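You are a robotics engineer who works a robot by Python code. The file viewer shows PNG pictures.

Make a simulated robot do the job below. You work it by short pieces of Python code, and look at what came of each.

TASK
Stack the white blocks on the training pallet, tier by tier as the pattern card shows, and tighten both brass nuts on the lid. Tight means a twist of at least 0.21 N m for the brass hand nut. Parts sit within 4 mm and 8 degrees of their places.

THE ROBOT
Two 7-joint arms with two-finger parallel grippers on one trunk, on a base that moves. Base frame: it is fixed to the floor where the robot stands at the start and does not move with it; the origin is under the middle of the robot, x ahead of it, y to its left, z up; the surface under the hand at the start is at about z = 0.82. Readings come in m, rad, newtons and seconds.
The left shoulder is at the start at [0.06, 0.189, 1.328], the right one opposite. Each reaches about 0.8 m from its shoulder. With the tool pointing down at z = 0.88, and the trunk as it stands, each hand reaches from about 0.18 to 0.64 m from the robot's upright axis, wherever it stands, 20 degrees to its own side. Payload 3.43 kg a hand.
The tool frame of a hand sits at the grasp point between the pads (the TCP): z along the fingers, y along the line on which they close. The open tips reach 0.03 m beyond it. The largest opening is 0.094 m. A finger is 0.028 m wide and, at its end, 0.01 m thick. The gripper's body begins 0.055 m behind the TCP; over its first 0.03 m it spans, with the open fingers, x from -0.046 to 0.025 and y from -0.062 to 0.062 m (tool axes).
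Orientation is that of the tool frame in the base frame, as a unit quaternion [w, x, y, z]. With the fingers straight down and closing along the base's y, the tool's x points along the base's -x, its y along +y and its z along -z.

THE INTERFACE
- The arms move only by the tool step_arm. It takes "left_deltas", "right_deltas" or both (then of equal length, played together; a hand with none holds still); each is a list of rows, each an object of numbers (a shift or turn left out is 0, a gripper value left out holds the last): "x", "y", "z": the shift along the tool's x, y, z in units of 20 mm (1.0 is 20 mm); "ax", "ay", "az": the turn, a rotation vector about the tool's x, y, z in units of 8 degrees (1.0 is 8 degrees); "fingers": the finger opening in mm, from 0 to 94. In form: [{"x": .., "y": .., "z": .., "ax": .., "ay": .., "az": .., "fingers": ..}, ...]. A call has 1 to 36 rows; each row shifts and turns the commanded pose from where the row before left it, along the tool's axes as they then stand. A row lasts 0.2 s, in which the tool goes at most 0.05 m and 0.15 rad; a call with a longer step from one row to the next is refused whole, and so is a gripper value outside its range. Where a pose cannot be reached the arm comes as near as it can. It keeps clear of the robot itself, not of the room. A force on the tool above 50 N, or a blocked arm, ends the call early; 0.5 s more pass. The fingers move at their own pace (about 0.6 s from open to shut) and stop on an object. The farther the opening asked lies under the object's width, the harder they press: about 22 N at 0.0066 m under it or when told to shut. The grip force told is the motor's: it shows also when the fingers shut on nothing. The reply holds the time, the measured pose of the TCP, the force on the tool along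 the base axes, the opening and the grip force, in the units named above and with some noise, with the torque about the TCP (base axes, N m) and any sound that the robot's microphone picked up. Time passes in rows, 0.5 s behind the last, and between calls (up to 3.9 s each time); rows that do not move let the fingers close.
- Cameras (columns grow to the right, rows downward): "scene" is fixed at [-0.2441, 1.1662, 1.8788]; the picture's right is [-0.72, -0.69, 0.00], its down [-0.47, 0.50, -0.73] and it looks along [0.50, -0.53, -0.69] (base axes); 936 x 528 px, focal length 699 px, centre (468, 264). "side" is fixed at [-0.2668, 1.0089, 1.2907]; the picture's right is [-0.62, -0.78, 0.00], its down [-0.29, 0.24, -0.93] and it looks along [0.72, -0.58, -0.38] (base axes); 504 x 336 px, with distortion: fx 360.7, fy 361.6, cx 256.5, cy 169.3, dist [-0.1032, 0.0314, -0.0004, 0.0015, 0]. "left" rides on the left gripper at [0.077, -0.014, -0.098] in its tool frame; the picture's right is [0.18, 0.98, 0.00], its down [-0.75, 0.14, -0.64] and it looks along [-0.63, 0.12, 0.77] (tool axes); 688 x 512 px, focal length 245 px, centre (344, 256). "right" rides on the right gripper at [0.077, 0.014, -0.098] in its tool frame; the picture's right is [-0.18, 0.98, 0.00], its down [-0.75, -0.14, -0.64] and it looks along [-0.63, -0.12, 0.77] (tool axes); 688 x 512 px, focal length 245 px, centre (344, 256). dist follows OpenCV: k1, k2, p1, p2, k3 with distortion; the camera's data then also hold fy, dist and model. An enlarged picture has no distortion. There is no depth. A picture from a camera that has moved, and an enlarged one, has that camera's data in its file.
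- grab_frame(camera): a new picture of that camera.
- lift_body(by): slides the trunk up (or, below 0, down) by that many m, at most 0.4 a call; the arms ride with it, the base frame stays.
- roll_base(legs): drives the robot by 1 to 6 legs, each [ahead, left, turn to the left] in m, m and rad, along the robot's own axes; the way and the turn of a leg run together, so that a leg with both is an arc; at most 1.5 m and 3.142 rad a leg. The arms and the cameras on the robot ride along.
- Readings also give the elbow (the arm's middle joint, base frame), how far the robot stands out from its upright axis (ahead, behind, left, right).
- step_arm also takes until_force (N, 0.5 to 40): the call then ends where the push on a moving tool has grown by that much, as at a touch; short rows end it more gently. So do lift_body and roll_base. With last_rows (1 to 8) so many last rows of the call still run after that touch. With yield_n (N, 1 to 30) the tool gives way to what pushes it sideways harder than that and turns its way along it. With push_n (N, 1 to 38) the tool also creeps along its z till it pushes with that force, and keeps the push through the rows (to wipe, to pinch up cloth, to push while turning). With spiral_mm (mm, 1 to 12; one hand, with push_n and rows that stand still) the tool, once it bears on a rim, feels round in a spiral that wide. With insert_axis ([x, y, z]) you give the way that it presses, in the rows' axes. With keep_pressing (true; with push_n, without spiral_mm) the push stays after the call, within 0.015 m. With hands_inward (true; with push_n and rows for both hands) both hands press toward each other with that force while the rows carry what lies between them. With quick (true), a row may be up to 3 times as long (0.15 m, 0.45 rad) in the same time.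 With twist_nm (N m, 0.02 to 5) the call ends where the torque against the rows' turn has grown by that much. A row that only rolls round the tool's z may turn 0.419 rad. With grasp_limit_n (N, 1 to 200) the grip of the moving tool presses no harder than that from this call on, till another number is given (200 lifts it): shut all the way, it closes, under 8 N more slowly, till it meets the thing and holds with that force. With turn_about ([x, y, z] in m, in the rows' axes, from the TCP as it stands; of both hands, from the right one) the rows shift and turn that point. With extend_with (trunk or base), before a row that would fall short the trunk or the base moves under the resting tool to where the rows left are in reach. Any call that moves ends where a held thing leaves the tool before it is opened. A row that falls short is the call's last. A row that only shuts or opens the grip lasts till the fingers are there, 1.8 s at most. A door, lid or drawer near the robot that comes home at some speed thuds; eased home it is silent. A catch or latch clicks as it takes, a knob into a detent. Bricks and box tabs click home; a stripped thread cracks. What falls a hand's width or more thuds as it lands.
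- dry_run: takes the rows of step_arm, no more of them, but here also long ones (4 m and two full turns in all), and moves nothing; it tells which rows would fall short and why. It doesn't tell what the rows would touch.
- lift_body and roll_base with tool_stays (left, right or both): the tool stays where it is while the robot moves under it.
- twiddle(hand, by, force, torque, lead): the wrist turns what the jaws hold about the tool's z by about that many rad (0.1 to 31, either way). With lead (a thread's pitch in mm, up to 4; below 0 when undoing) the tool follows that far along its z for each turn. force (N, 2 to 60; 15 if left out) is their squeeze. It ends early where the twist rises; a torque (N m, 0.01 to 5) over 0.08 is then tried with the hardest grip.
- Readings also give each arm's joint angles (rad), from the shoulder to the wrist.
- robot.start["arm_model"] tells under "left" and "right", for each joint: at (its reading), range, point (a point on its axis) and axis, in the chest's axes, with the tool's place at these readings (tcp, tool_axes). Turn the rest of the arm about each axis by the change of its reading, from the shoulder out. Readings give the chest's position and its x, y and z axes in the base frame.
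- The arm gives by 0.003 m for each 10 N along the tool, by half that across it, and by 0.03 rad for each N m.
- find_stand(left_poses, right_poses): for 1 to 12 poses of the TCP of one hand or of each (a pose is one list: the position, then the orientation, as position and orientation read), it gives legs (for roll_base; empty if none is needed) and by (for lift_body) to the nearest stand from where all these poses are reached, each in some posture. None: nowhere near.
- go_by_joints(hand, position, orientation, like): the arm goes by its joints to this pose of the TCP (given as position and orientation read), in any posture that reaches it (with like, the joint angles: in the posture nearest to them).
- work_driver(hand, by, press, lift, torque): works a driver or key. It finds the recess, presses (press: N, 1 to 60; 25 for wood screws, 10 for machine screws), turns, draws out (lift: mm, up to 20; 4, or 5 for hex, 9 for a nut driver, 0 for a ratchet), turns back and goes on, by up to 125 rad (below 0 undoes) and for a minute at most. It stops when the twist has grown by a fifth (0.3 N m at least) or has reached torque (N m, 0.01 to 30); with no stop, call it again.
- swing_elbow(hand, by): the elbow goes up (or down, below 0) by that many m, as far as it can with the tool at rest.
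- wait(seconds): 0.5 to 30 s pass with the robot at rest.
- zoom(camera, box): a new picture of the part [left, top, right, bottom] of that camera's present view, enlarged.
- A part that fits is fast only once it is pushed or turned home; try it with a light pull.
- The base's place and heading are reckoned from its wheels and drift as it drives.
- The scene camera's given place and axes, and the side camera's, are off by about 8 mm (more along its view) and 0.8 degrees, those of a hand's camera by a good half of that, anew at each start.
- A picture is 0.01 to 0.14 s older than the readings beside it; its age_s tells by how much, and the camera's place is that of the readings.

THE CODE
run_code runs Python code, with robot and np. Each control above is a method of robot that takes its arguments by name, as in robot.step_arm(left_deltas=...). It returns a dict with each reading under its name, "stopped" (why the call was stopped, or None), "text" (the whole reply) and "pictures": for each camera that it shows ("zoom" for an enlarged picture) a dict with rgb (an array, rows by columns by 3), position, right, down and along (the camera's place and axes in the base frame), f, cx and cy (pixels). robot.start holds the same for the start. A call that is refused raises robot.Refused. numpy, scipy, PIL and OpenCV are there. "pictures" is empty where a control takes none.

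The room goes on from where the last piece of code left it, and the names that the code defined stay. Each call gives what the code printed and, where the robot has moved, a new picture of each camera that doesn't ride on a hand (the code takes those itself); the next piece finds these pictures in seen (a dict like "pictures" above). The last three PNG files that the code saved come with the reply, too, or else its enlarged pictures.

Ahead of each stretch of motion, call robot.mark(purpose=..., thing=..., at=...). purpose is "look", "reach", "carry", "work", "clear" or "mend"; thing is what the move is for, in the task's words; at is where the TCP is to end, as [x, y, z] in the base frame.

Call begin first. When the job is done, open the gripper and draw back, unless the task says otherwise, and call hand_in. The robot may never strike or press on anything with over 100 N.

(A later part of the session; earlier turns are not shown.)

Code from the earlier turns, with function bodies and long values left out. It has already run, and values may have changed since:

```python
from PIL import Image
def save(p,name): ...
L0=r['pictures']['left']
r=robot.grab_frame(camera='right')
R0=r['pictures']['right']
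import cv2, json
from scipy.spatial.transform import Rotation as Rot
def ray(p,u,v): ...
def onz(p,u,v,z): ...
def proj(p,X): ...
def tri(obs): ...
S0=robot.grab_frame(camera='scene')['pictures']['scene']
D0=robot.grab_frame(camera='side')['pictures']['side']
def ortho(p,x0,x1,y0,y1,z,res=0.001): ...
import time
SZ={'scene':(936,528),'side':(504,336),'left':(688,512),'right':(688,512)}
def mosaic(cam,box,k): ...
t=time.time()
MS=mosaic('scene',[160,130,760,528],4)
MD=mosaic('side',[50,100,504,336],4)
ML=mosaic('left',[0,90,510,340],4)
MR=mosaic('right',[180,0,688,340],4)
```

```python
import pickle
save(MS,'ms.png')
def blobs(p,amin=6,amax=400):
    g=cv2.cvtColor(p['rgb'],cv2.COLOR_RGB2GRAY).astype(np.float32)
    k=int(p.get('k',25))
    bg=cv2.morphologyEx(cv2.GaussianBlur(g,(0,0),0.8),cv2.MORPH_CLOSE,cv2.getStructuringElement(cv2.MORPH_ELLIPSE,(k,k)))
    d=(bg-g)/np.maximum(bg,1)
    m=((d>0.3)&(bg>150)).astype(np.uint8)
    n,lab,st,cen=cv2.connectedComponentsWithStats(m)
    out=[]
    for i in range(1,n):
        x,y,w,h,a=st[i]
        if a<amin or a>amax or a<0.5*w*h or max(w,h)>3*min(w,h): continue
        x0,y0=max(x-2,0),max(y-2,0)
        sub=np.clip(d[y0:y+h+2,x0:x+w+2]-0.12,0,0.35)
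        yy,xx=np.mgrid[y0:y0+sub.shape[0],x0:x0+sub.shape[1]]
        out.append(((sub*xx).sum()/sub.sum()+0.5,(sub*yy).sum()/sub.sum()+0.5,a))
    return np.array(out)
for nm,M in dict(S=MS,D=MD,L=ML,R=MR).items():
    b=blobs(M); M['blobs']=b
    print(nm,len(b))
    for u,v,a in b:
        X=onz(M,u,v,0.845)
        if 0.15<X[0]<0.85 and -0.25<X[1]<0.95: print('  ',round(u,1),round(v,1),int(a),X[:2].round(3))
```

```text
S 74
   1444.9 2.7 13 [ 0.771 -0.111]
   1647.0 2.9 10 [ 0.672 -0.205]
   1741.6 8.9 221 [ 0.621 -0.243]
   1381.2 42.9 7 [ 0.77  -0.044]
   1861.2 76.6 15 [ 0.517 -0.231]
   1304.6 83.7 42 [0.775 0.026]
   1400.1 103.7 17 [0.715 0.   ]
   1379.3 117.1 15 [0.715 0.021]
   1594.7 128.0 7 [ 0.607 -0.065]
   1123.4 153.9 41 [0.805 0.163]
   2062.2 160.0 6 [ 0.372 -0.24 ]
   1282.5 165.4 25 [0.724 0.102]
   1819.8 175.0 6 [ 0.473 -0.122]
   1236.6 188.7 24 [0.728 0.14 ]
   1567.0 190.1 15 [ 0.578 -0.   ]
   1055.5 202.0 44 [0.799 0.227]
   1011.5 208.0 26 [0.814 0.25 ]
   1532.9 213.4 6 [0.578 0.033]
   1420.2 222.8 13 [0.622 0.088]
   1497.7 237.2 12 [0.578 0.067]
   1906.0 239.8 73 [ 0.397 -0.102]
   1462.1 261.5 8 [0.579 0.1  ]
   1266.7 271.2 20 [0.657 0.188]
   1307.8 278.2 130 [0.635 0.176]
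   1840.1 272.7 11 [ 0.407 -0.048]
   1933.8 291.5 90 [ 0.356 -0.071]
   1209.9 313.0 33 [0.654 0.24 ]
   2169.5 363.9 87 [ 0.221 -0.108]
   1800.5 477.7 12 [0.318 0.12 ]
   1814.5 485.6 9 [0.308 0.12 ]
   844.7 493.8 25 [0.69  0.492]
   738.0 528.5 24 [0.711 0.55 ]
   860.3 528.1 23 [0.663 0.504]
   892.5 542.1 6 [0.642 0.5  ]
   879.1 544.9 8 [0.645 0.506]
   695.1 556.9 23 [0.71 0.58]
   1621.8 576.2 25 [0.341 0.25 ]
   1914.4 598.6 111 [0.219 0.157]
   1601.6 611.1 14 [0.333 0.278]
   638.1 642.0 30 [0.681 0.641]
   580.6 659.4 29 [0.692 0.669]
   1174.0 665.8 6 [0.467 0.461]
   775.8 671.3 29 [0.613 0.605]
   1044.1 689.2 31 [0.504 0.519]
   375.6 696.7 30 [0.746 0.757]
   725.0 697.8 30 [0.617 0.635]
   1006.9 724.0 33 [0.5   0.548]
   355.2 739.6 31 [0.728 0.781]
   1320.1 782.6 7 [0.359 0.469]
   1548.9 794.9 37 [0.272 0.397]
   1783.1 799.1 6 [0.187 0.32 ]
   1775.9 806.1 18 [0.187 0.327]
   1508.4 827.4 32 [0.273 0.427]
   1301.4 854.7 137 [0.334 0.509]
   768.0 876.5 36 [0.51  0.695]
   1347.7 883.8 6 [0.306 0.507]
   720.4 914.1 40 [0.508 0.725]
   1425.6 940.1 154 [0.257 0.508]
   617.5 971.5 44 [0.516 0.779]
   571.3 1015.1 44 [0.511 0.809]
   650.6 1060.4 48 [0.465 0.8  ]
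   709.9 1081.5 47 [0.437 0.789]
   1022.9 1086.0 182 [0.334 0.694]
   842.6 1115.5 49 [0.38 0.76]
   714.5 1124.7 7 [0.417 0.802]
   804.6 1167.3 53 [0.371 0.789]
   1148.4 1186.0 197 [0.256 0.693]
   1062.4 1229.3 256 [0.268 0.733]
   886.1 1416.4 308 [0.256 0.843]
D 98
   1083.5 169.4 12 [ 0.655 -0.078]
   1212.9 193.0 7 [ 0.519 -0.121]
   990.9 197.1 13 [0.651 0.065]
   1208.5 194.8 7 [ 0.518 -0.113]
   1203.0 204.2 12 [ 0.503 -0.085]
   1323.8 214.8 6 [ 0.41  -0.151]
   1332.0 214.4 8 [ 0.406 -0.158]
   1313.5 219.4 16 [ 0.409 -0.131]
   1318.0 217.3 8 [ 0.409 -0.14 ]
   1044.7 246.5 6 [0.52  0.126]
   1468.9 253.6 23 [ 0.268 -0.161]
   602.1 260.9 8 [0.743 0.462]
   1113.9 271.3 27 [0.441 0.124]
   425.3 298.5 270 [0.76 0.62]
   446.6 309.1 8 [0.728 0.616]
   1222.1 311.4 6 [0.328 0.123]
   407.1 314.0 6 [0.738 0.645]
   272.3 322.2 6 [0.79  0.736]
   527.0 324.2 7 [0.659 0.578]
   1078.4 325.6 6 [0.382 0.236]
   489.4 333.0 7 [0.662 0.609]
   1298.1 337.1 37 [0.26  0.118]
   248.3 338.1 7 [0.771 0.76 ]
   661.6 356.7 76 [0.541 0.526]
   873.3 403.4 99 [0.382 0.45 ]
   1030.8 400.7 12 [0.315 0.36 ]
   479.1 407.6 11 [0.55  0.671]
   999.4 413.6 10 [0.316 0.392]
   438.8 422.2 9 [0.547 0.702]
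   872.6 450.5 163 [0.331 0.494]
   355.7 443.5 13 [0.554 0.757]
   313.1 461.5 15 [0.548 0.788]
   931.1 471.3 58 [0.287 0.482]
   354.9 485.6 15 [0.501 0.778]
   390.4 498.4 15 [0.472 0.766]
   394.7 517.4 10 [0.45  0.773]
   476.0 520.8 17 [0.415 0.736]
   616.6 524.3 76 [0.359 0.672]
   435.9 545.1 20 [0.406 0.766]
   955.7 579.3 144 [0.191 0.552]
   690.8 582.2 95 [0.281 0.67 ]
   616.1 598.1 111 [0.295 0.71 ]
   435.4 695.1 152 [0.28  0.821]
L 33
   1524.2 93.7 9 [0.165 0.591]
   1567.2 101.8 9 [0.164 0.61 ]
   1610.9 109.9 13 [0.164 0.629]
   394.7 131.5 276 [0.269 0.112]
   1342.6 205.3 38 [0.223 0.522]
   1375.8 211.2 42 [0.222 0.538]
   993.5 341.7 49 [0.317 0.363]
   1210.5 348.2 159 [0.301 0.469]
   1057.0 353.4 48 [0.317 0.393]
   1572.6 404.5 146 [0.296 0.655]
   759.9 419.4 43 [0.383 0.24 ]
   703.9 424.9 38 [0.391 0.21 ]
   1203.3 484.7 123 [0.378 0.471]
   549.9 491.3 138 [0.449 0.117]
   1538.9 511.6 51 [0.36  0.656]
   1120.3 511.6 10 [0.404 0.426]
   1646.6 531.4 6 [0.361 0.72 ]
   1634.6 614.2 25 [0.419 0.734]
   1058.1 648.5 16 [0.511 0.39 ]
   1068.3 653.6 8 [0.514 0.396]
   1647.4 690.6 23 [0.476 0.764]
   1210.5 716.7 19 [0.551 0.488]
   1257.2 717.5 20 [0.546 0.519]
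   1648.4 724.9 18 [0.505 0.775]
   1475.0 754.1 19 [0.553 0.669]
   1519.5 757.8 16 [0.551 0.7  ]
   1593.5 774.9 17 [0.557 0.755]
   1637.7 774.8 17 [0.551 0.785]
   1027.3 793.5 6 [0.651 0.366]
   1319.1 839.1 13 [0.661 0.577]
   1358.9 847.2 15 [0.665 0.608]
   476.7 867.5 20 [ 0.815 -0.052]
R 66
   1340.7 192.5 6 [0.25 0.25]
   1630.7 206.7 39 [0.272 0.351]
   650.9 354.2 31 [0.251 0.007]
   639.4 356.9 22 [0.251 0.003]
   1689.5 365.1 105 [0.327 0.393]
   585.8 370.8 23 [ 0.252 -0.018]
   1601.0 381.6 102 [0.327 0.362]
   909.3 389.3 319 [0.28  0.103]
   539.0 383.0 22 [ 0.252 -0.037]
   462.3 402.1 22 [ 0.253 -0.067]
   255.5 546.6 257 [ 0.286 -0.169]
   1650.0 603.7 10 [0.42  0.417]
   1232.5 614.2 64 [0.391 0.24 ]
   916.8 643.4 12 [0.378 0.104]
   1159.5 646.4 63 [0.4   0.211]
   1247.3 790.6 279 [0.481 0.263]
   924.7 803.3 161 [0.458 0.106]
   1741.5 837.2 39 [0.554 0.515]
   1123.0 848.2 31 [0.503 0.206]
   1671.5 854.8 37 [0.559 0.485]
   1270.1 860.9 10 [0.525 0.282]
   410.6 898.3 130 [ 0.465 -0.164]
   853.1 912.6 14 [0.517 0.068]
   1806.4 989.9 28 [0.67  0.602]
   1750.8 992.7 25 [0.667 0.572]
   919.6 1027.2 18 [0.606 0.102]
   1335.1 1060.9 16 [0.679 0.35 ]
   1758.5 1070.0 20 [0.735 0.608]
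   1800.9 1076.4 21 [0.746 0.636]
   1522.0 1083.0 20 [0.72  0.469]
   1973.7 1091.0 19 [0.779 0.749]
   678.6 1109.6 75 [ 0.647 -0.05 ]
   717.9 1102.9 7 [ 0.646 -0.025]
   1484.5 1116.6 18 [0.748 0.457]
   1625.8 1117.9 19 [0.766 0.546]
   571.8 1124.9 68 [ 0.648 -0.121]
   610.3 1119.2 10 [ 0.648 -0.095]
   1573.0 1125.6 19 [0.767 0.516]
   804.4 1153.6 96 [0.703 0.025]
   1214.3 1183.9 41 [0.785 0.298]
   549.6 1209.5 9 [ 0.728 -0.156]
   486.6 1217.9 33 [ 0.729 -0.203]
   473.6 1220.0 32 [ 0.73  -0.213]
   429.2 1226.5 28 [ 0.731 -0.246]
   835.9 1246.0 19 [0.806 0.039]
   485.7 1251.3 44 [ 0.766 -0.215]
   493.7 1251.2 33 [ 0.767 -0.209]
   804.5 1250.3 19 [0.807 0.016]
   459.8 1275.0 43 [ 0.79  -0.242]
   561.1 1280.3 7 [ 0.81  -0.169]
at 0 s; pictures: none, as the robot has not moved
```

View /workdir/runs/start0/ms.png

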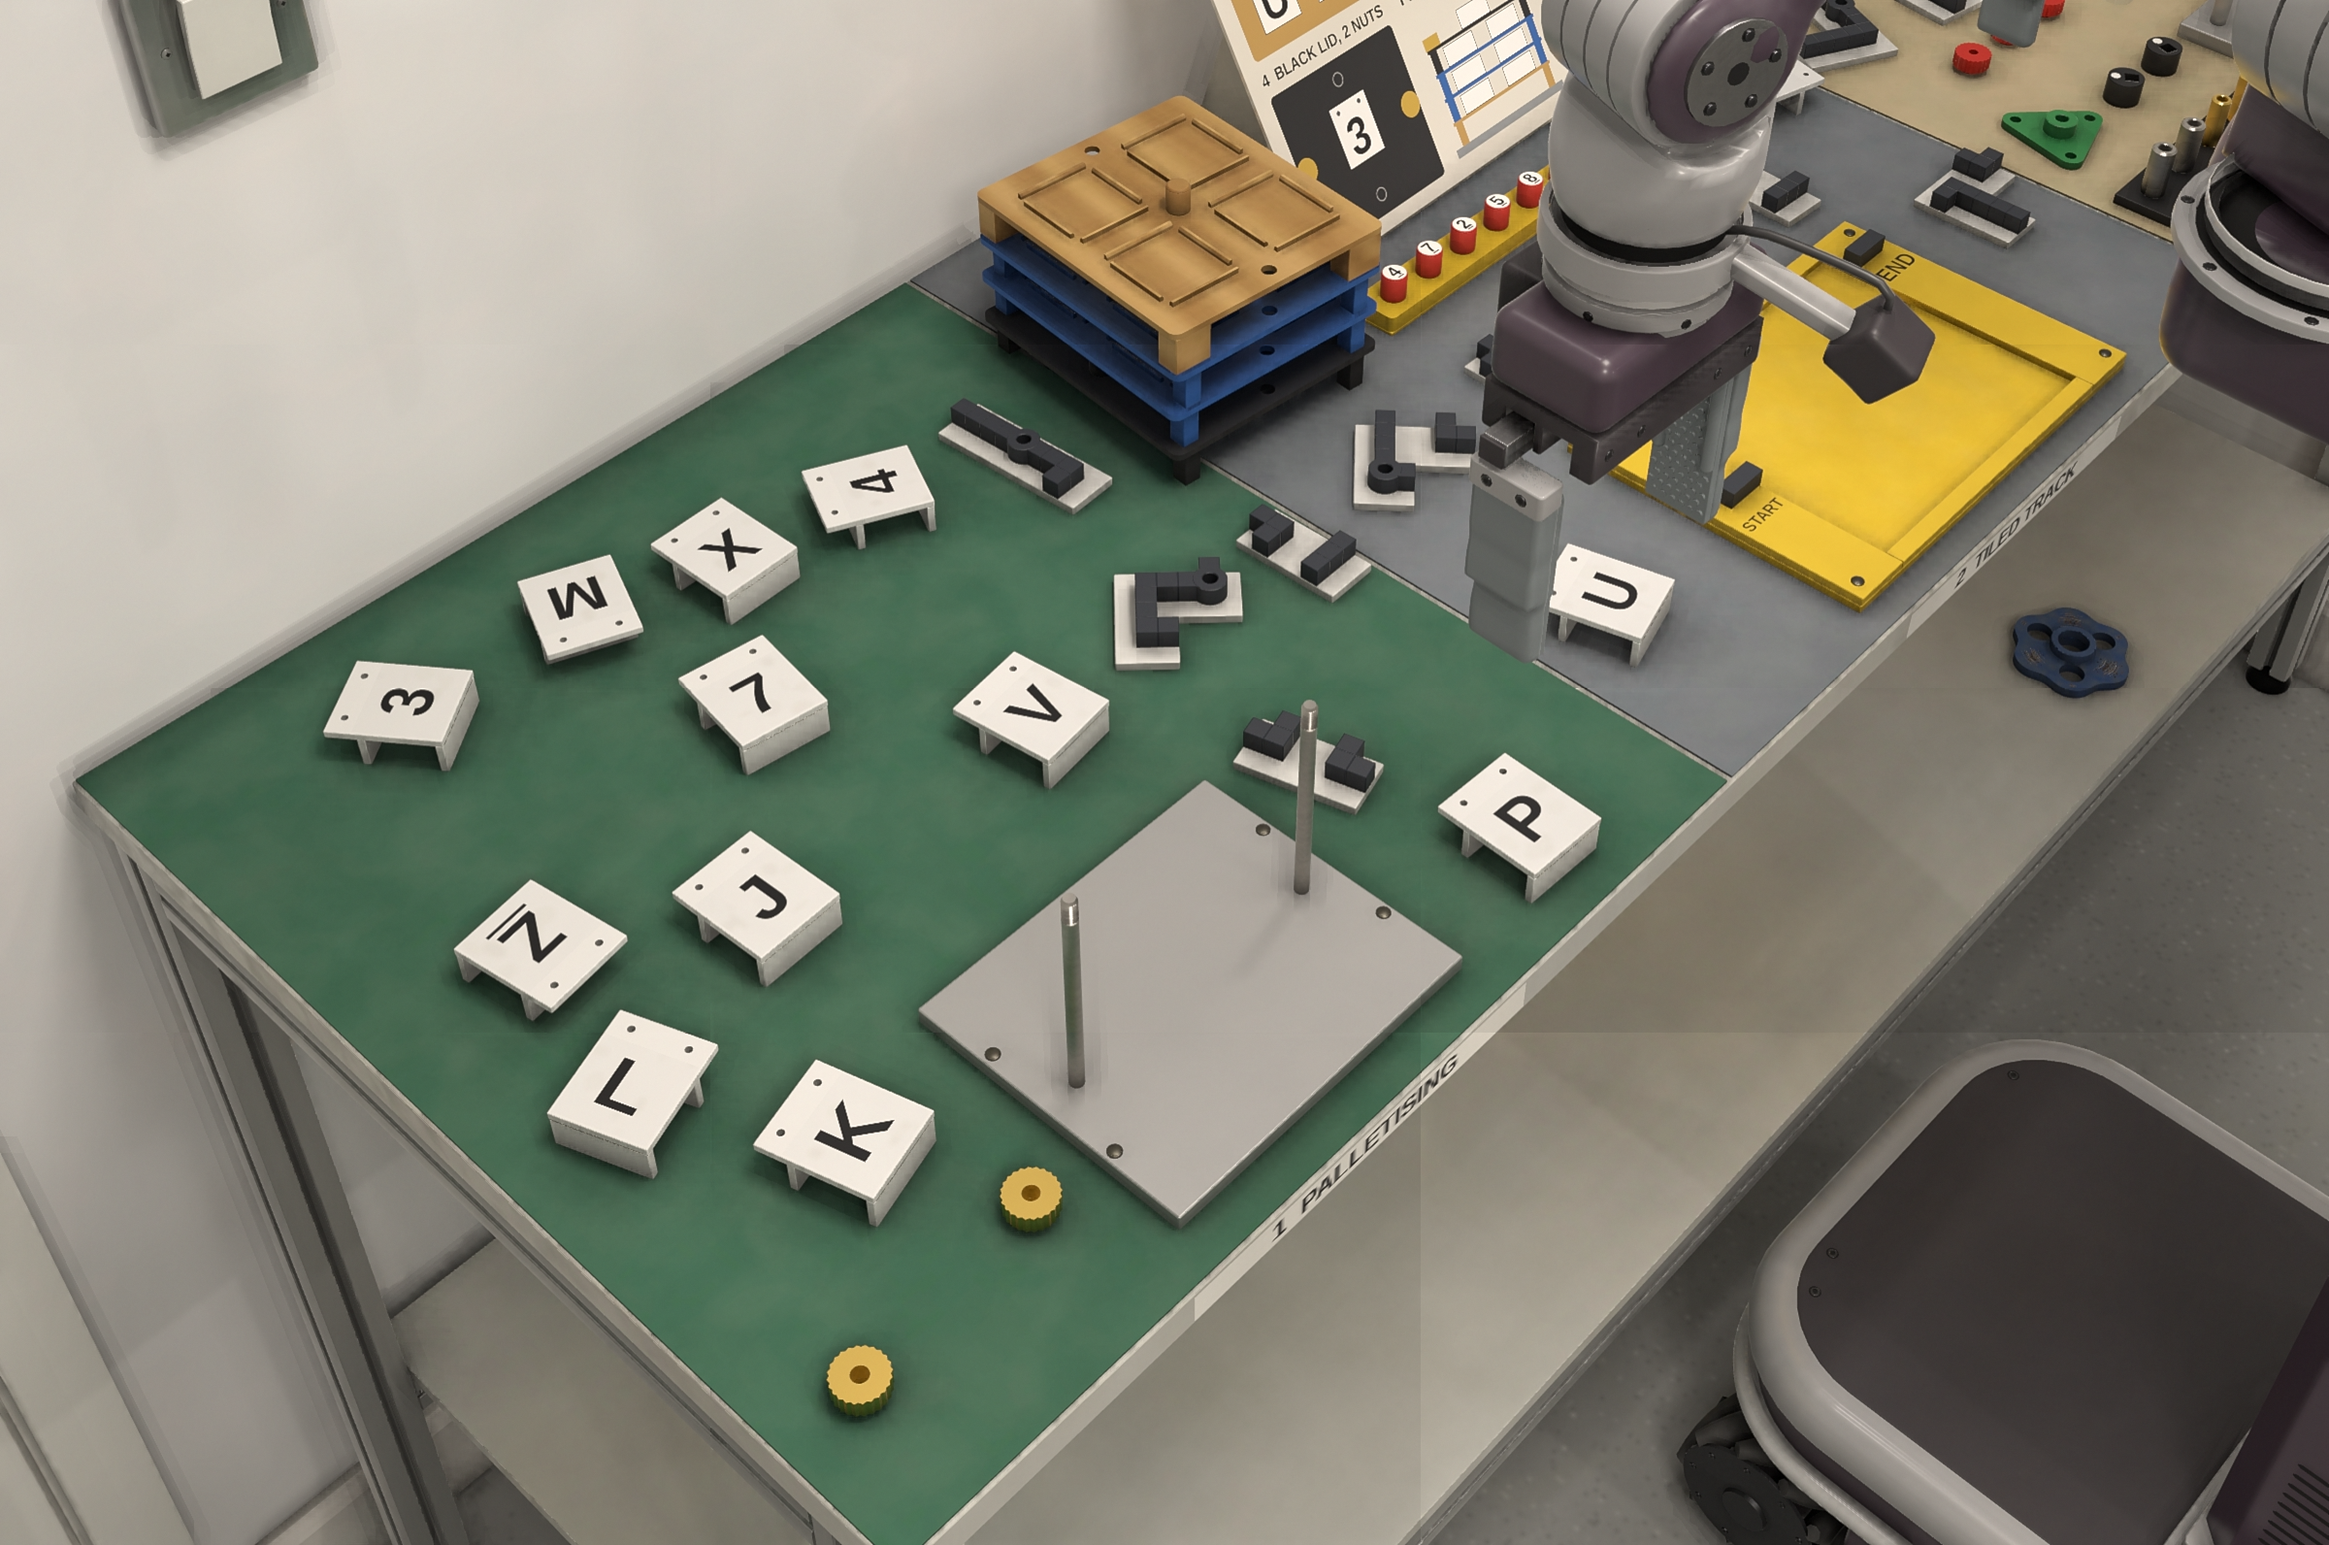

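```python
from scipy.optimize import least_squares
oS={'4l':(860.3,528.1),'4r':(844.7,493.8),'Xl':(695.1,556.9),'Xr':(738.0,528.5),'Ml':(638.1,642.0),'Mr':(580.6,659.4),'7l':(725.0,697.8),'7r':(775.8,671.3),'Vl':(1006.9,724.0),'Vr':(1044.1,689.2),'3l':(355.2,739.6),'3r':(375.6,696.7),'Ur':(1621.8,576.2),'Pl':(1508.4,827.4),'Pr':(1548.9,794.9),'Jl':(720.4,914.1),'Jr':(768.0,876.5),'Zl':(617.5,971.5),'Zr':(571.3,1015.1),'Ll':(650.6,1060.4),'Lr':(709.9,1081.5),'Kl':(804.6,1167.3),'Kr':(842.6,1115.5),'s1':(1301.4,854.7),'s2':(1425.6,940.1),'s3':(1022.9,1086.0),'s4':(1148.4,1186.0),'n1':(1062.4,1229.3),'n2':(886.1,1416.4),'y1':(1914.4,598.6),'y2':(2169.5,363.9),'y3':(1906.0,239.8)}
oD={'Pr':(1030.8,400.7),'Pl':(999.4,413.6),'Jr':(479.1,407.6),'Jl':(438.8,422.2),'Zl':(355.7,443.5),'Zr':(313.1,461.5),'Ll':(354.9,485.6),'Lr':(390.4,498.4),'Kr':(476.0,520.8),'Kl':(435.9,545.1),'3r':(272.3,322.2),'3l':(248.3,338.1),'7r':(527.0,324.2),'7l':(489.4,333.0),'Ml':(446.6,309.1),'Mr':(407.1,314.0),'Ul':(1078.4,325.6),'s2':(931.1,471.3),'s3':(616.6,524.3),'s4':(690.8,582.2),'n1':(616.1,598.1),'n2':(435.4,695.1),'y1':(1298.1,337.1),'y2':(1468.9,253.6),'y4':(1113.9,271.3)}
oL={'Pr':(993.5,341.7),'Pl':(1057.0,353.4),'s2':(1210.5,348.2),'s4':(1572.6,404.5),'Ul':(759.9,419.4),'Ur':(703.9,424.9),'s1':(1203.3,484.7),'y4':(549.9,491.3),'y1':(394.7,131.5),'Kr':(1634.6,614.2),'Lr':(1647.4,690.6),'Ll':(1648.4,724.9),'Vr':(1210.5,716.7),'Vl':(1257.2,717.5),'Jr':(1475.0,754.1),'Jl':(1519.5,757.8),'Zl':(1593.5,774.9),'Zr':(1637.7,774.8),'7r':(1319.1,839.1),'7l':(1358.9,847.2)}
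oR={'Pl':(1689.5,365.1),'Pr':(1601.0,381.6),'y1':(909.3,389.3),'y2':(255.5,546.6),'Ul':(1232.5,614.2),'Ur':(1159.5,646.4),'y4':(924.7,803.3),'Vl':(1741.5,837.2),'Vr':(1671.5,854.8),'y3':(410.6,898.3),'7l':(1806.4,989.9),'7r':(1750.8,992.7),'Ml':(1758.5,1070.0),'Mr':(1800.9,1076.4),'4l':(1522.0,1083.0),'3l':(1973.7,1091.0),'4r':(1484.5,1116.6),'Xl':(1625.8,1117.9),'Xr':(1573.0,1125.6)}
def camR(p):
    M=np.stack([p['right'],p['down'],p['along']],1).astype(float)
    U,s,Vt=np.linalg.svd(M); return U@Vt
def corr(p,c):
    R=camR(p); q=dict(p)
    R2=R@Rot.from_rotvec(c[3:6]).as_matrix()
    q['position']=np.asarray(p['position'])+R@c[:3]
    q['right'],q['down'],q['along']=R2[:,0],R2[:,1],R2[:,2]
    return q
views=[(MS,'scene',oS),(MD,'side',oD),(ML,'left',oL),(MR,'right',oR)]
names=sorted({k for _,_,o in views for k in o})
cams=['scene','side','left','right']
x0=np.concatenate([np.zeros(24),[0.845]]+[tri([(p,*o[n]) for p,_,o in views if n in o])[0] for n in names])
def res(x):
    r=[];P=dict(zip(names,x[25:].reshape(-1,3)))
    for p,c,o in views:
        i=cams.index(c);q=corr(p,x[6*i:6*i+6])
        ks=list(o); e=(proj(q,np.array([P[k] for k in ks]))-np.array([o[k] for k in ks]))
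        w=np.array([1/0.4 if k[1] in 'lr' else 1/1.2 for k in ks])
        r+=list((e*w[:,None]).ravel())
    for i,s in enumerate([1,1,.55,.55]):
        r+=list(x[6*i:6*i+3]/(0.008*s))+list(x[6*i+3:6*i+6]/np.radians(0.8*s))
    r+=[(P[n][2]-x[24])/0.0001 for n in names if n[1] in 'lr']
    return np.array(r)
sol=least_squares(res,x0,x_scale=0.001)
x=sol.x;print(sol.cost,len(sol.fun))
for i,c in enumerate(cams): print(c,x[6*i:6*i+3]*1000,np.degrees(x[6*i+3:6*i+6]))
P=dict(zip(names,x[25:].reshape(-1,3)))
print('ztop',x[24])
for n in names: print(n,P[n])
for b in 'KULZ4MJPV7X3': print(b,np.linalg.norm(P[b+'l']-P[b+'r']))
for p,c,o in views:
    i=cams.index(c);q=corr(p,x[6*i:6*i+6]); print(c,np.round([np.linalg.norm(proj(q,P[k])[0]-o[k]) for k in o],1))
CC={c:x[6*i:6*i+6].copy() for i,c in enumerate(cams)}
for i in range(4):
    r=robot.grab_frame(camera='left'); p=r['pictures']['left']; print(p['position'],p['along'],p['right'],list(r.keys()))
```

```text
6.895756832382957 240
scene [-6.2537 -5.4624  5.2886] [ 1.2618 -0.5592 -0.7637]
side [-2.871   2.6762  1.5874] [-0.0849 -0.3363  0.1578]
left [2.7093 2.3177 2.1691] [ 0.0525  0.211  -0.1233]
right [-4.569  -3.558  -4.2717] [-0.3011  0.3473 -0.2672]
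ztop 0.8392384289646746
3l [0.7831 0.7671 0.8392]
3r [0.8023 0.7425 0.8392]
4l [0.7243 0.4799 0.8392]
4r [0.753  0.4674 0.8392]
7l [0.6722 0.615  0.8392]
7r [0.6687 0.584  0.8392]
Jl [0.5569 0.7073 0.8392]
Jr [0.5594 0.6762 0.8392]
Kl [0.4138 0.7713 0.8392]
Kr [0.4235 0.7415 0.8392]
Ll [0.5101 0.7838 0.8392]
Lr [0.4812 0.772  0.8392]
Ml [0.7383 0.6217 0.8392]
Mr [0.7492 0.651  0.8392]
Pl [0.3224 0.3969 0.8392]
Pr [0.3222 0.3657 0.8392]
Ul [0.3887 0.2421 0.8392]
Ur [0.3978 0.2122 0.8392]
Vl [0.5534 0.5244 0.8392]
Vr [0.5585 0.4936 0.8392]
Xl [0.7707 0.5591 0.8392]
Xr [0.7725 0.528  0.8392]
Zl [0.5634 0.7633 0.8392]
Zr [0.5575 0.794  0.8392]
n1 [0.3136 0.7088 0.8299]
n2 [0.2989 0.8224 0.8299]
s1 [0.3911 0.4741 0.8265]
s2 [0.3107 0.4714 0.826 ]
s3 [0.3855 0.667  0.8259]
s4 [0.3048 0.6648 0.8263]
y1 [0.279  0.1035 0.8283]
y2 [ 0.2875 -0.1791  0.828 ]
y3 [ 0.4734 -0.1734  0.8281]
y4 [0.4649 0.1091 0.8281]
K 0.0312826941139887
U 0.03120144110768182
L 0.03125099010011681
Z 0.031193548532480953
4 0.03125276043719085
M 0.03130266148848039
J 0.031240490970617568
P 0.031161786218068345
V 0.031162066676674267
7 0.03114493288577902
X 0.031162979704864913
3 0.031187822476586722
scene [0.  0.  0.  0.  0.  0.  0.  0.1 0.1 0.1 0.1 0.  0.1 0.1 0.1 0.1 0.1 0.1 0.1 0.1 0.  0.  0.  0.1 0.2 0.  0.1 0.  0.  0.2 0.  0.1]
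side [0.  0.  0.  0.1 0.  0.1 0.1 0.1 0.1 0.1 0.  0.1 0.1 0.1 0.1 0.  0.1 0.2 0.1 0.3 0.1 0.  0.1 0.3 0.2]
left [0.  0.1 0.1 0.3 0.1 0.  0.1 0.1 0.1 0.  0.1 0.1 0.1 0.1 0.1 0.1 0.1 0.  0.  0.1]
right [0.  0.1 0.2 0.1 0.  0.1 0.  0.  0.  0.1 0.  0.  0.  0.  0.  0.  0.  0.  0. ]
[0.0965 0.5148 1.3191] [ 0.6308  0.1174 -0.767 ] [-0.1851  0.9827 -0.0019] ['stopped', 'text', 'taken', 'pictures']
[0.0965 0.5148 1.3191] [ 0.6308  0.1174 -0.767 ] [-0.1851  0.9827 -0.0019] ['stopped', 'text', 'taken', 'pictures']
[0.0965 0.5148 1.3191] [ 0.6308  0.1174 -0.767 ] [-0.1851  0.9827 -0.0019] ['stopped', 'text', 'taken', 'pictures']
[0.0965 0.5148 1.3191] [ 0.6308  0.1174 -0.767 ] [-0.1851  0.9827 -0.0019] ['stopped', 'text', 'taken', 'pictures']
at 0 s; pictures: none, as the robot has not moved
```

```python
cS,cD,cL,cR=corr(MS,CC['scene']),corr(MD,CC['side']),corr(ML,CC['left']),corr(MR,CC['right'])
def Z(cam,box):
    p=robot.zoom(camera=cam,box=[float(b) for b in box])['pictures']['zoom']; p=dict(p); p['cam']=cam
    return p
def orthoF(p,c,yaw,hx,hy,z,res=0.0001,grid=None):
    # picture: up = local +x, left = local +y
    xs=np.arange(hx-res/2,-hx,-res); ys=np.arange(hy-res/2,-hy,-res)
    Xg,Yg=np.meshgrid(xs,ys,indexing='ij'); cs,sn=np.cos(yaw),np.sin(yaw)
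    Pw=np.stack([c[0]+cs*Xg.ravel()-sn*Yg.ravel(),c[1]+sn*Xg.ravel()+cs*Yg.ravel(),np.full(Xg.size,z)],1)
    uv=(proj(p,Pw)-0.5).astype(np.float32).reshape(Xg.shape+(2,))
    im=cv2.remap(np.ascontiguousarray(p['rgb']).astype(np.uint8),uv[...,0],uv[...,1],cv2.INTER_CUBIC)
    if grid:
        ov=im.copy()
        for g in np.arange(-int(hx/grid),int(hx/grid)+1):
            r_=int(round((hx-g*grid)/res)); cv2.line(ov,(0,r_),(im.shape[1],r_),(255,0,0) if g else (0,0,255),1); cv2.putText(ov,str(int(round(g*grid*1000))),(2,r_-2),0,0.4,(255,255,0))
        for g in np.arange(-int(hy/grid),int(hy/grid)+1):
            c_=int(round((hy-g*grid)/res)); cv2.line(ov,(c_,0),(c_,im.shape[0]),(255,0,0) if g else (0,0,255),1); cv2.putText(ov,str(int(round(g*grid*1000))),(c_+2,12),0,0.4,(255,255,0))
        im=cv2.addWeighted(ov,0.5,im,0.5,0)
    return im
def bframe(b,P_=None):
    P_=P_ or P
    l,r=P_[b+'l'],P_[b+'r']; d=l-r; return (l+r)/2,np.arctan2(d[1],d[0])-np.pi/2
ims=[]
for b,p in [('P',cR),('P',cL),('K',cS)]:
    c,yaw=bframe(b); c2=c-0.025*np.array([np.cos(yaw),np.sin(yaw),0])
    ims.append(orthoF(p,c2,yaw,0.04,0.03,c[2],res=0.000125,grid=0.005))
Image.fromarray(np.hstack(ims)).save('a.png')
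zP=corr(Z('side',[225,115,305,172]),CC['side']); save(zP,'b.png')
zP2=corr(Z('scene',[390,150,546,238]),CC['scene']); save(zP2,'c.png')
```

```text
at 0 s; pictures: a.png, b.png, c.png
```

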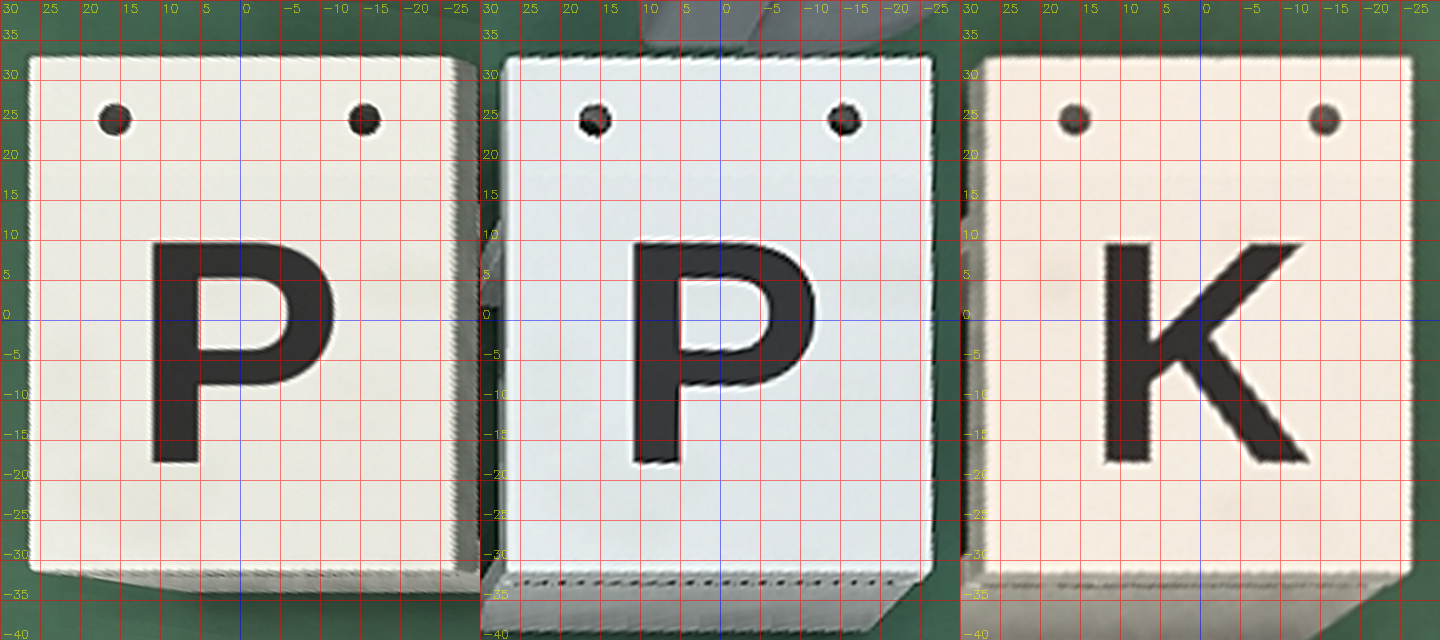

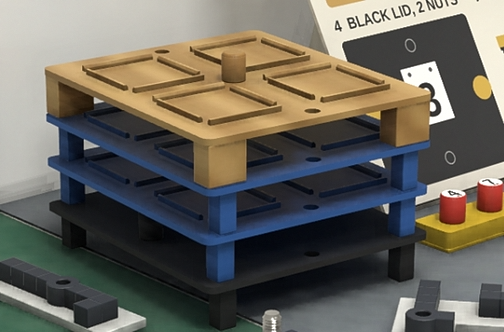

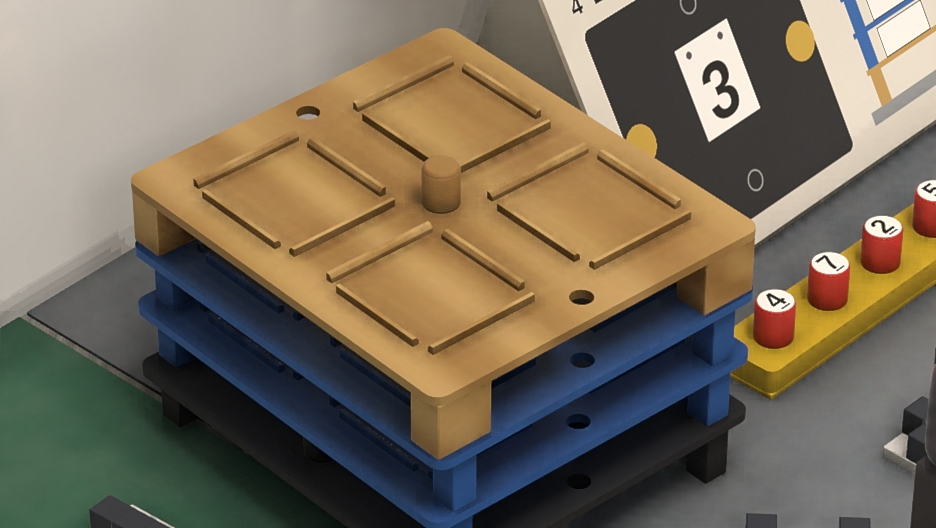

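```python
def orthoV(p,c,ydir,hu,z0,z1,res=0.0001,grid=0.005):
    # vertical plane through c along horizontal unit vector at angle ydir; picture right = that vector
    us=np.arange(-hu+res/2,hu,res); zs=np.arange(z1-res/2,z0,-res)
    Zg,Ug=np.meshgrid(zs,us,indexing='ij')
    Pw=np.stack([c[0]+np.cos(ydir)*Ug.ravel(),c[1]+np.sin(ydir)*Ug.ravel(),Zg.ravel()],1)
    uv=(proj(p,Pw)-0.5).astype(np.float32).reshape(Zg.shape+(2,))
    im=cv2.remap(np.ascontiguousarray(p['rgb']).astype(np.uint8),uv[...,0],uv[...,1],cv2.INTER_CUBIC)
    if grid:
        ov=im.copy()
        for g in np.arange(np.ceil(z0/grid),np.floor(z1/grid)+1):
            r_=int(round((z1-g*grid)/res)); cv2.line(ov,(0,r_),(im.shape[1],r_),(255,0,0),1); cv2.putText(ov,str(int(round(g*grid*1000))),(2,r_-2),0,0.4,(255,255,0))
        for g in np.arange(-int(hu/grid),int(hu/grid)+1):
            c_=int(round((hu+g*grid)/res)); cv2.line(ov,(c_,0),(c_,im.shape[0]),(255,0,0) if g else (0,0,255),1); cv2.putText(ov,str(int(round(g*grid*1000))),(c_+2,12),0,0.4,(255,255,0))
        im=cv2.addWeighted(ov,0.5,im,0.5,0)
    return im
zK=corr(Z('side',[105,215,195,265]),CC['side'])
c,yaw=bframe('K'); ex=np.array([np.cos(yaw),np.sin(yaw),0]); ey=np.array([-np.sin(yaw),np.cos(yaw),0])
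i1=orthoV(zK,c-0.025*ex+0.0265*ey,yaw+np.pi,0.04,0.81,0.845)
i2=orthoV(cS,c-0.025*ex+0.0265*ey,yaw+np.pi,0.04,0.81,0.845)
i3=orthoV(zK,c-0.0562*ex,yaw-np.pi/2,0.04,0.81,0.845)
i4=orthoV(cS,c-0.0562*ex,yaw-np.pi/2,0.04,0.81,0.845)
Image.fromarray(np.vstack([np.hstack([i1,i2]),np.hstack([i3,i4])])).save('a.png')
h1=tri([(zP,162.5,50.5),(zP2,308,112.5)]);h2=tri([(zP,312,111),(zP2,581.5,297)]);kn=tri([(zP,233.5,55),(zP2,441,166)])
print(h1,h2,kn,np.linalg.norm(h1[0]-h2[0]))
print(tri([(zP,312.5,159),(zP2,582.5,360)]),tri([(zP,311,207),(zP2,578.5,421.5)]),tri([(zP,311.5,253.5),(zP2,579,481.5)]))
pc=(h1[0]+h2[0])/2; d=h1[0]-h2[0]; pyaw=np.arctan2(d[1],d[0]); print(pc,np.degrees(pyaw))
Image.fromarray(orthoF(zP2,pc,pyaw,0.105,0.095,pc[2],res=0.0002,grid=0.01)).save('b.png')
print('rods',tri([(cD,663.5,344.5),(cL,1557,606),(cS,1102,927)]),tri([(cD,874,275),(cL,1203,559.5),(cS,1349,726)]))
```

```text
(array([0.7798, 0.2185, 0.9355]), [array([-0.3,  0.1]), array([ 0.4, -0.1])]) (array([0.6205, 0.23  , 0.9344]), [array([ 0.3, -0.1]), array([-0.5,  0.1])]) (array([0.7027, 0.222 , 0.9494]), [array([ 0.4, -0.1]), array([-0.7,  0.2])]) 0.159773976364646
(array([0.6192, 0.2301, 0.9054]), [array([ 0.5, -0.1]), array([-0.7,  0.2])]) (array([0.6201, 0.2301, 0.8752]), [array([ 0.1, -0. ]), array([-0.2,  0.1])]) (array([0.6191, 0.23  , 0.846 ]), [array([ 0.1, -0. ]), array([-0.2,  0.1])])
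[0.7002 0.2242 0.935 ] -4.131160523392777
rods (array([0.3453, 0.6498, 0.9584]), [array([0.3, 0.5]), array([0.4, 0.3]), array([-0.1, -0.6])]) (array([0.3507, 0.4886, 0.9583]), [array([0., 0.]), array([-0.1,  0.6]), array([0.3, 0.4])])
at 0 s; pictures: a.png, b.png
```

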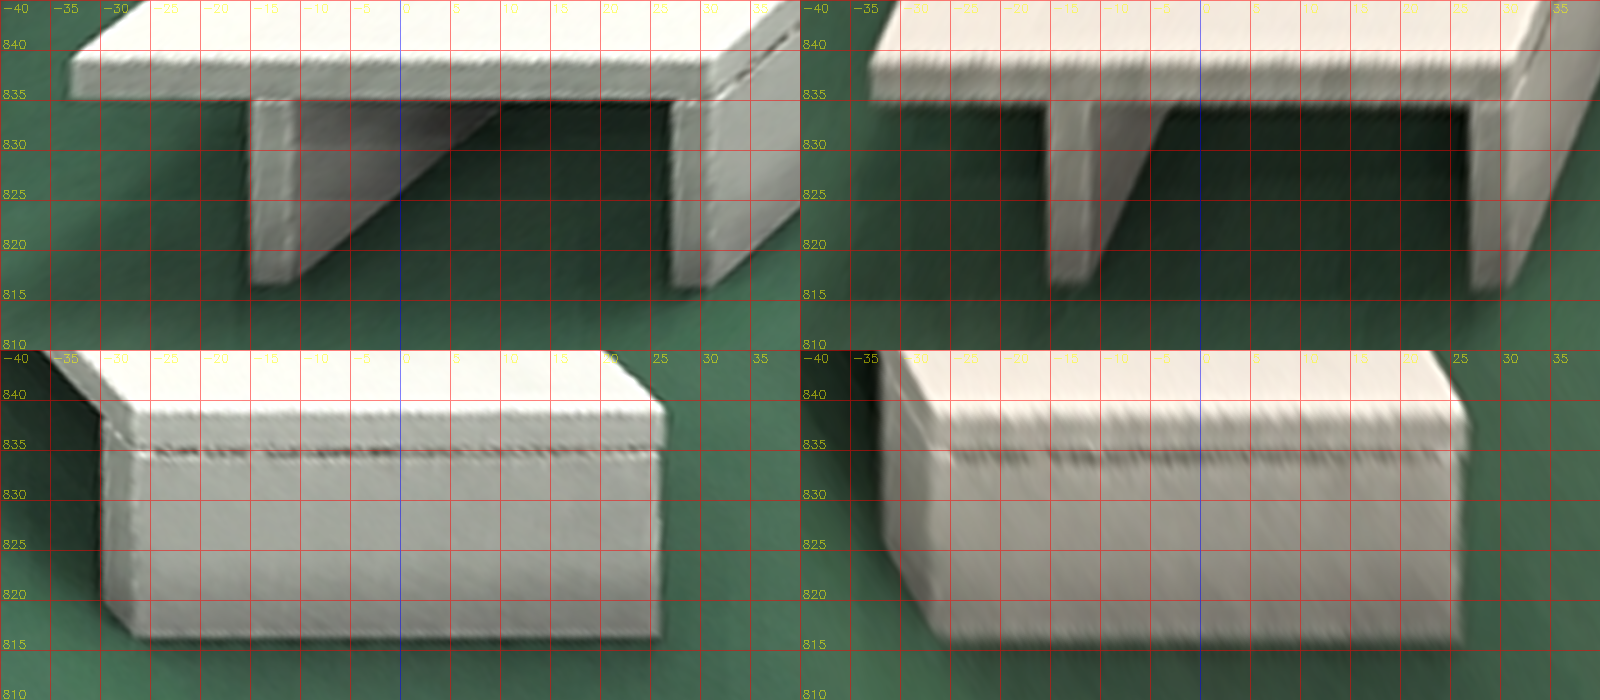

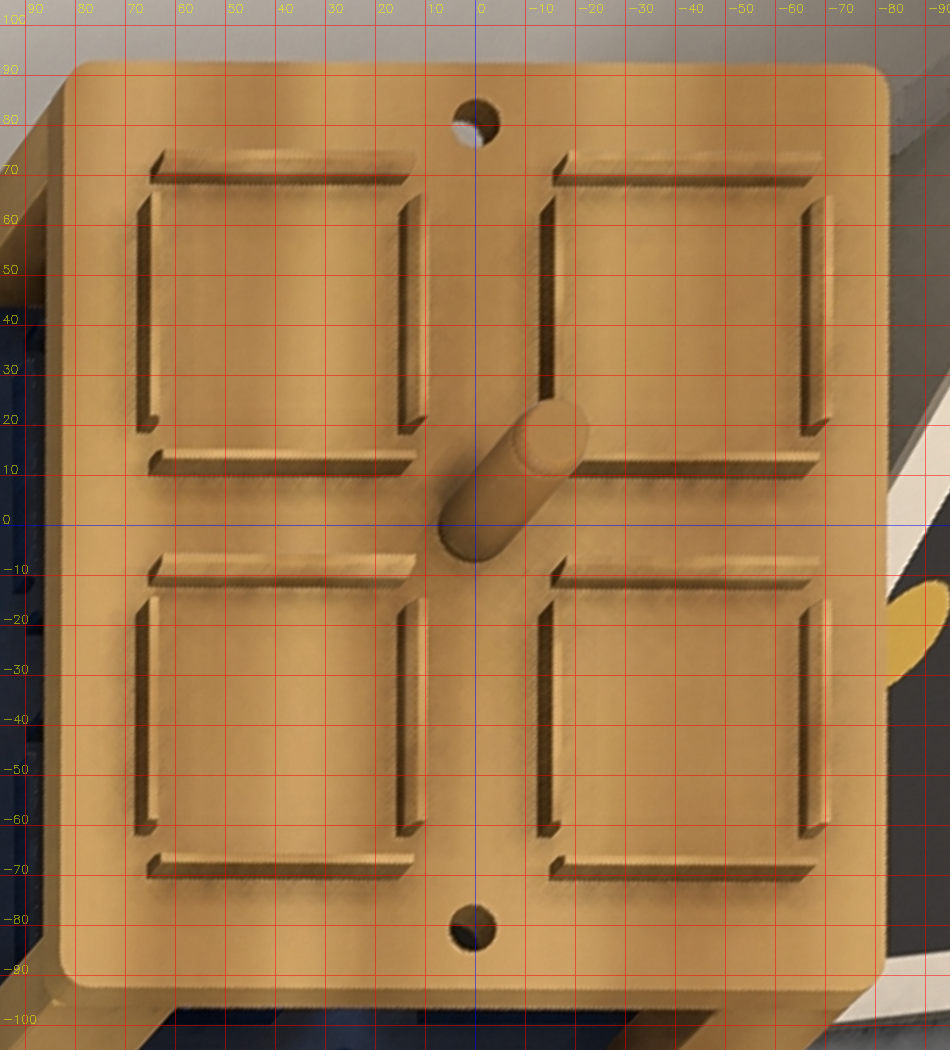

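```python
S1=corr(mosaic('scene',[480,230,936,528],3),CC['scene']); save(S1,'s1.png')
L1=corr(mosaic('left',[0,0,688,200],2),CC['left']); save(L1,'l1.png')
R1=corr(mosaic('right',[0,0,688,200],2),CC['right']); save(R1,'r1.png')
```

```text
at 0 s; pictures: s1.png, l1.png, r1.png
```

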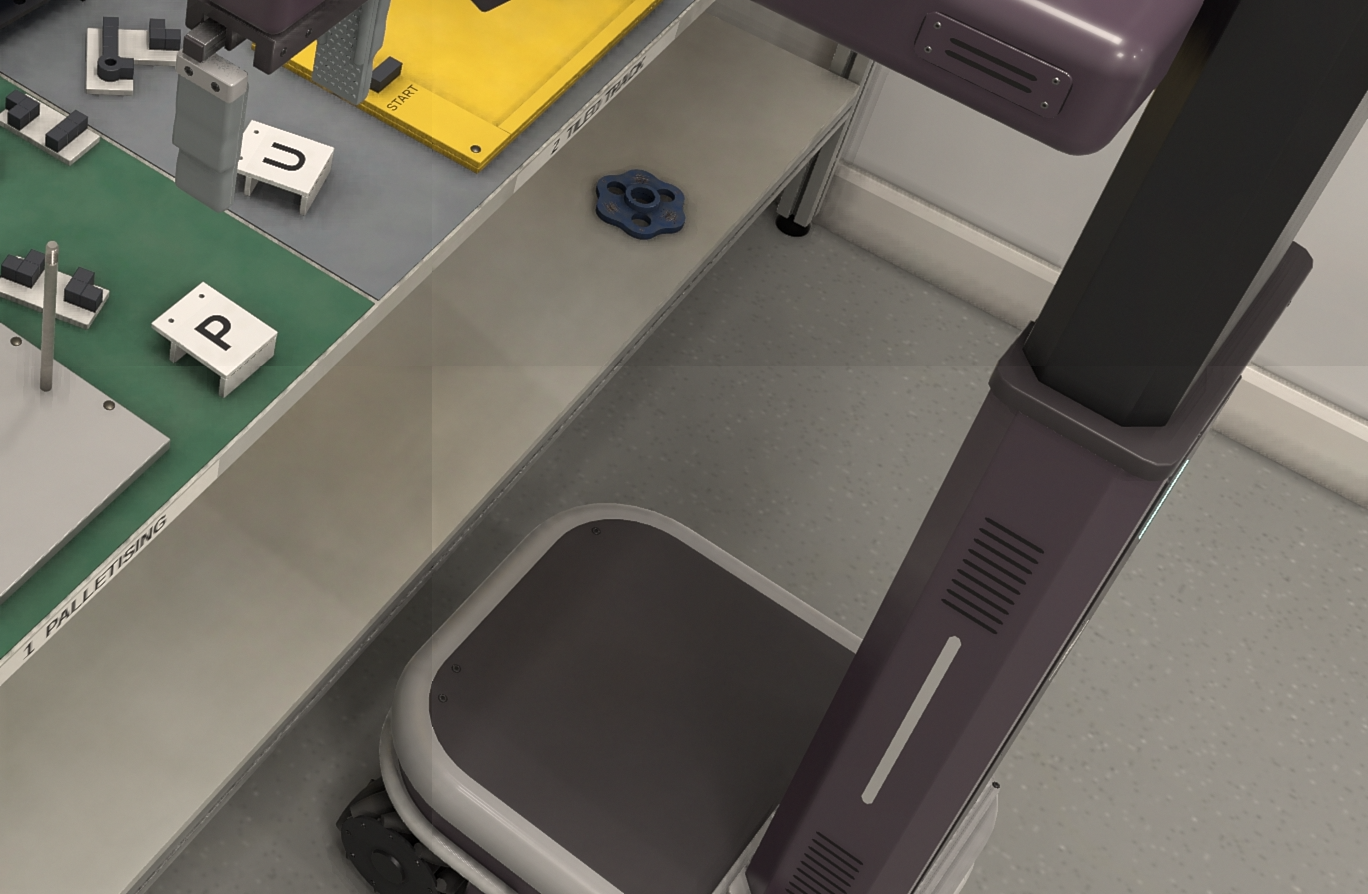

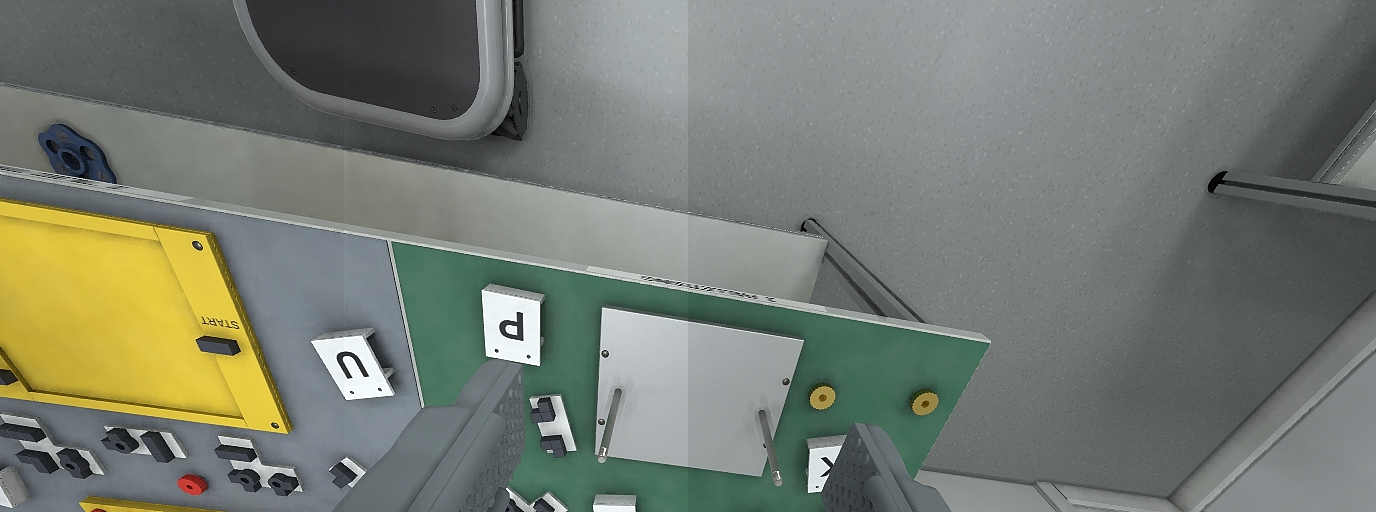

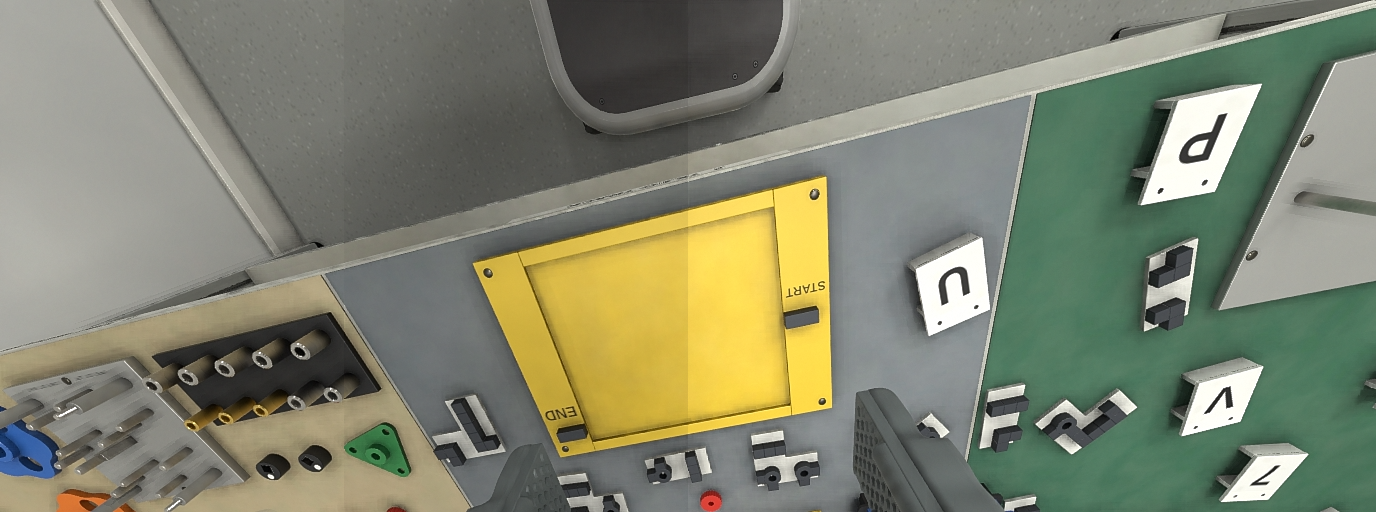

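```python
print('base screws',tri([(S1,595.5,531),(L1,293,71),(R1,602,101.5)]),tri([(S1,456.5,668),(L1,434,109.5),(R1,735,76.5)]),tri([(S1,442.5,698),(L1,453.5,108.5),(R1,755.5,64)]))
print('shelf corner right',tri([(S1,858,83),(R1,244,271),(cD,1647,518)]))
print('shelf corner left',tri([(L1,827,239),(R1,1224,14)]))
print('blue',tri([(S1,643,194),(L1,69,158),(cD,1465,578)]))
print('foot left',onz(L1,810,226,0.0),onz(R1,1120,36,0.0),'other leg',onz(L1,1216,182,0))
for z in (0.2,0.25,0.3): print(z,onz(R1,690,125,z),onz(R1,620,135,z),onz(R1,780,88,0.05))
print('table front',onz(cL,782,123,0.8165),onz(cL,1981,324,0.8165),onz(R1,324,274,0.8165))
zQ=corr(Z('side',[340,125,400,165]),CC['side']); save(zQ,'a.png')
zQ2=corr(Z('scene',[590,100,746,188]),CC['scene']); save(zQ2,'b.png')
zG=corr(Z('side',[255,0,375,90]),CC['side']); save(zG,'c.png')
```

```text
base screws (array([ 0.1818, -0.126 ,  0.2388]), [array([ 0.3, -0.4]), array([0.4, 0.1]), array([-0.1, -0. ])]) (array([0.1896, 0.0933, 0.2383]), [array([-0.1,  0.3]), array([-0.2,  0.4]), array([ 0. , -0.4])]) (array([0.1811, 0.1269, 0.2381]), [array([ 0.1, -0.4]), array([ 0.3, -0.1]), array([-0.1,  0.1])])
shelf corner right (array([ 0.304 , -0.8866,  0.2544]), [array([0.6, 0.2]), array([0.7, 0.5]), array([ 0.4, -0.1])])
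shelf corner left (array([0.2487, 0.8218, 0.2477]), [array([-0.1,  1. ]), array([ 0.2, -1.5])])
blue (array([ 0.3752, -0.5207,  0.2764]), [array([1.2, 1.7]), array([0.8, 1.5]), array([ 0.5, -0.6])])
foot left [0.263  0.8422 0.    ] [0.2592 0.8356 0.    ] other leg [0.0082 1.7074 0.    ]
0.2 [0.2387 0.0113 0.2   ] [ 0.2304 -0.1129  0.2   ] [0.2193 0.1903 0.05  ]
0.25 [0.2371 0.0114 0.25  ] [ 0.2292 -0.107   0.25  ] [0.2193 0.1903 0.05  ]
0.3 [0.2354 0.0116 0.3   ] [ 0.2279 -0.1012  0.3   ] [0.2193 0.1903 0.05  ]
table front [0.2459 0.2693 0.8165] [0.2263 0.8616 0.8165] [ 0.264  -0.3291  0.8165]
at 0 s; pictures: a.png, b.png, c.png
```

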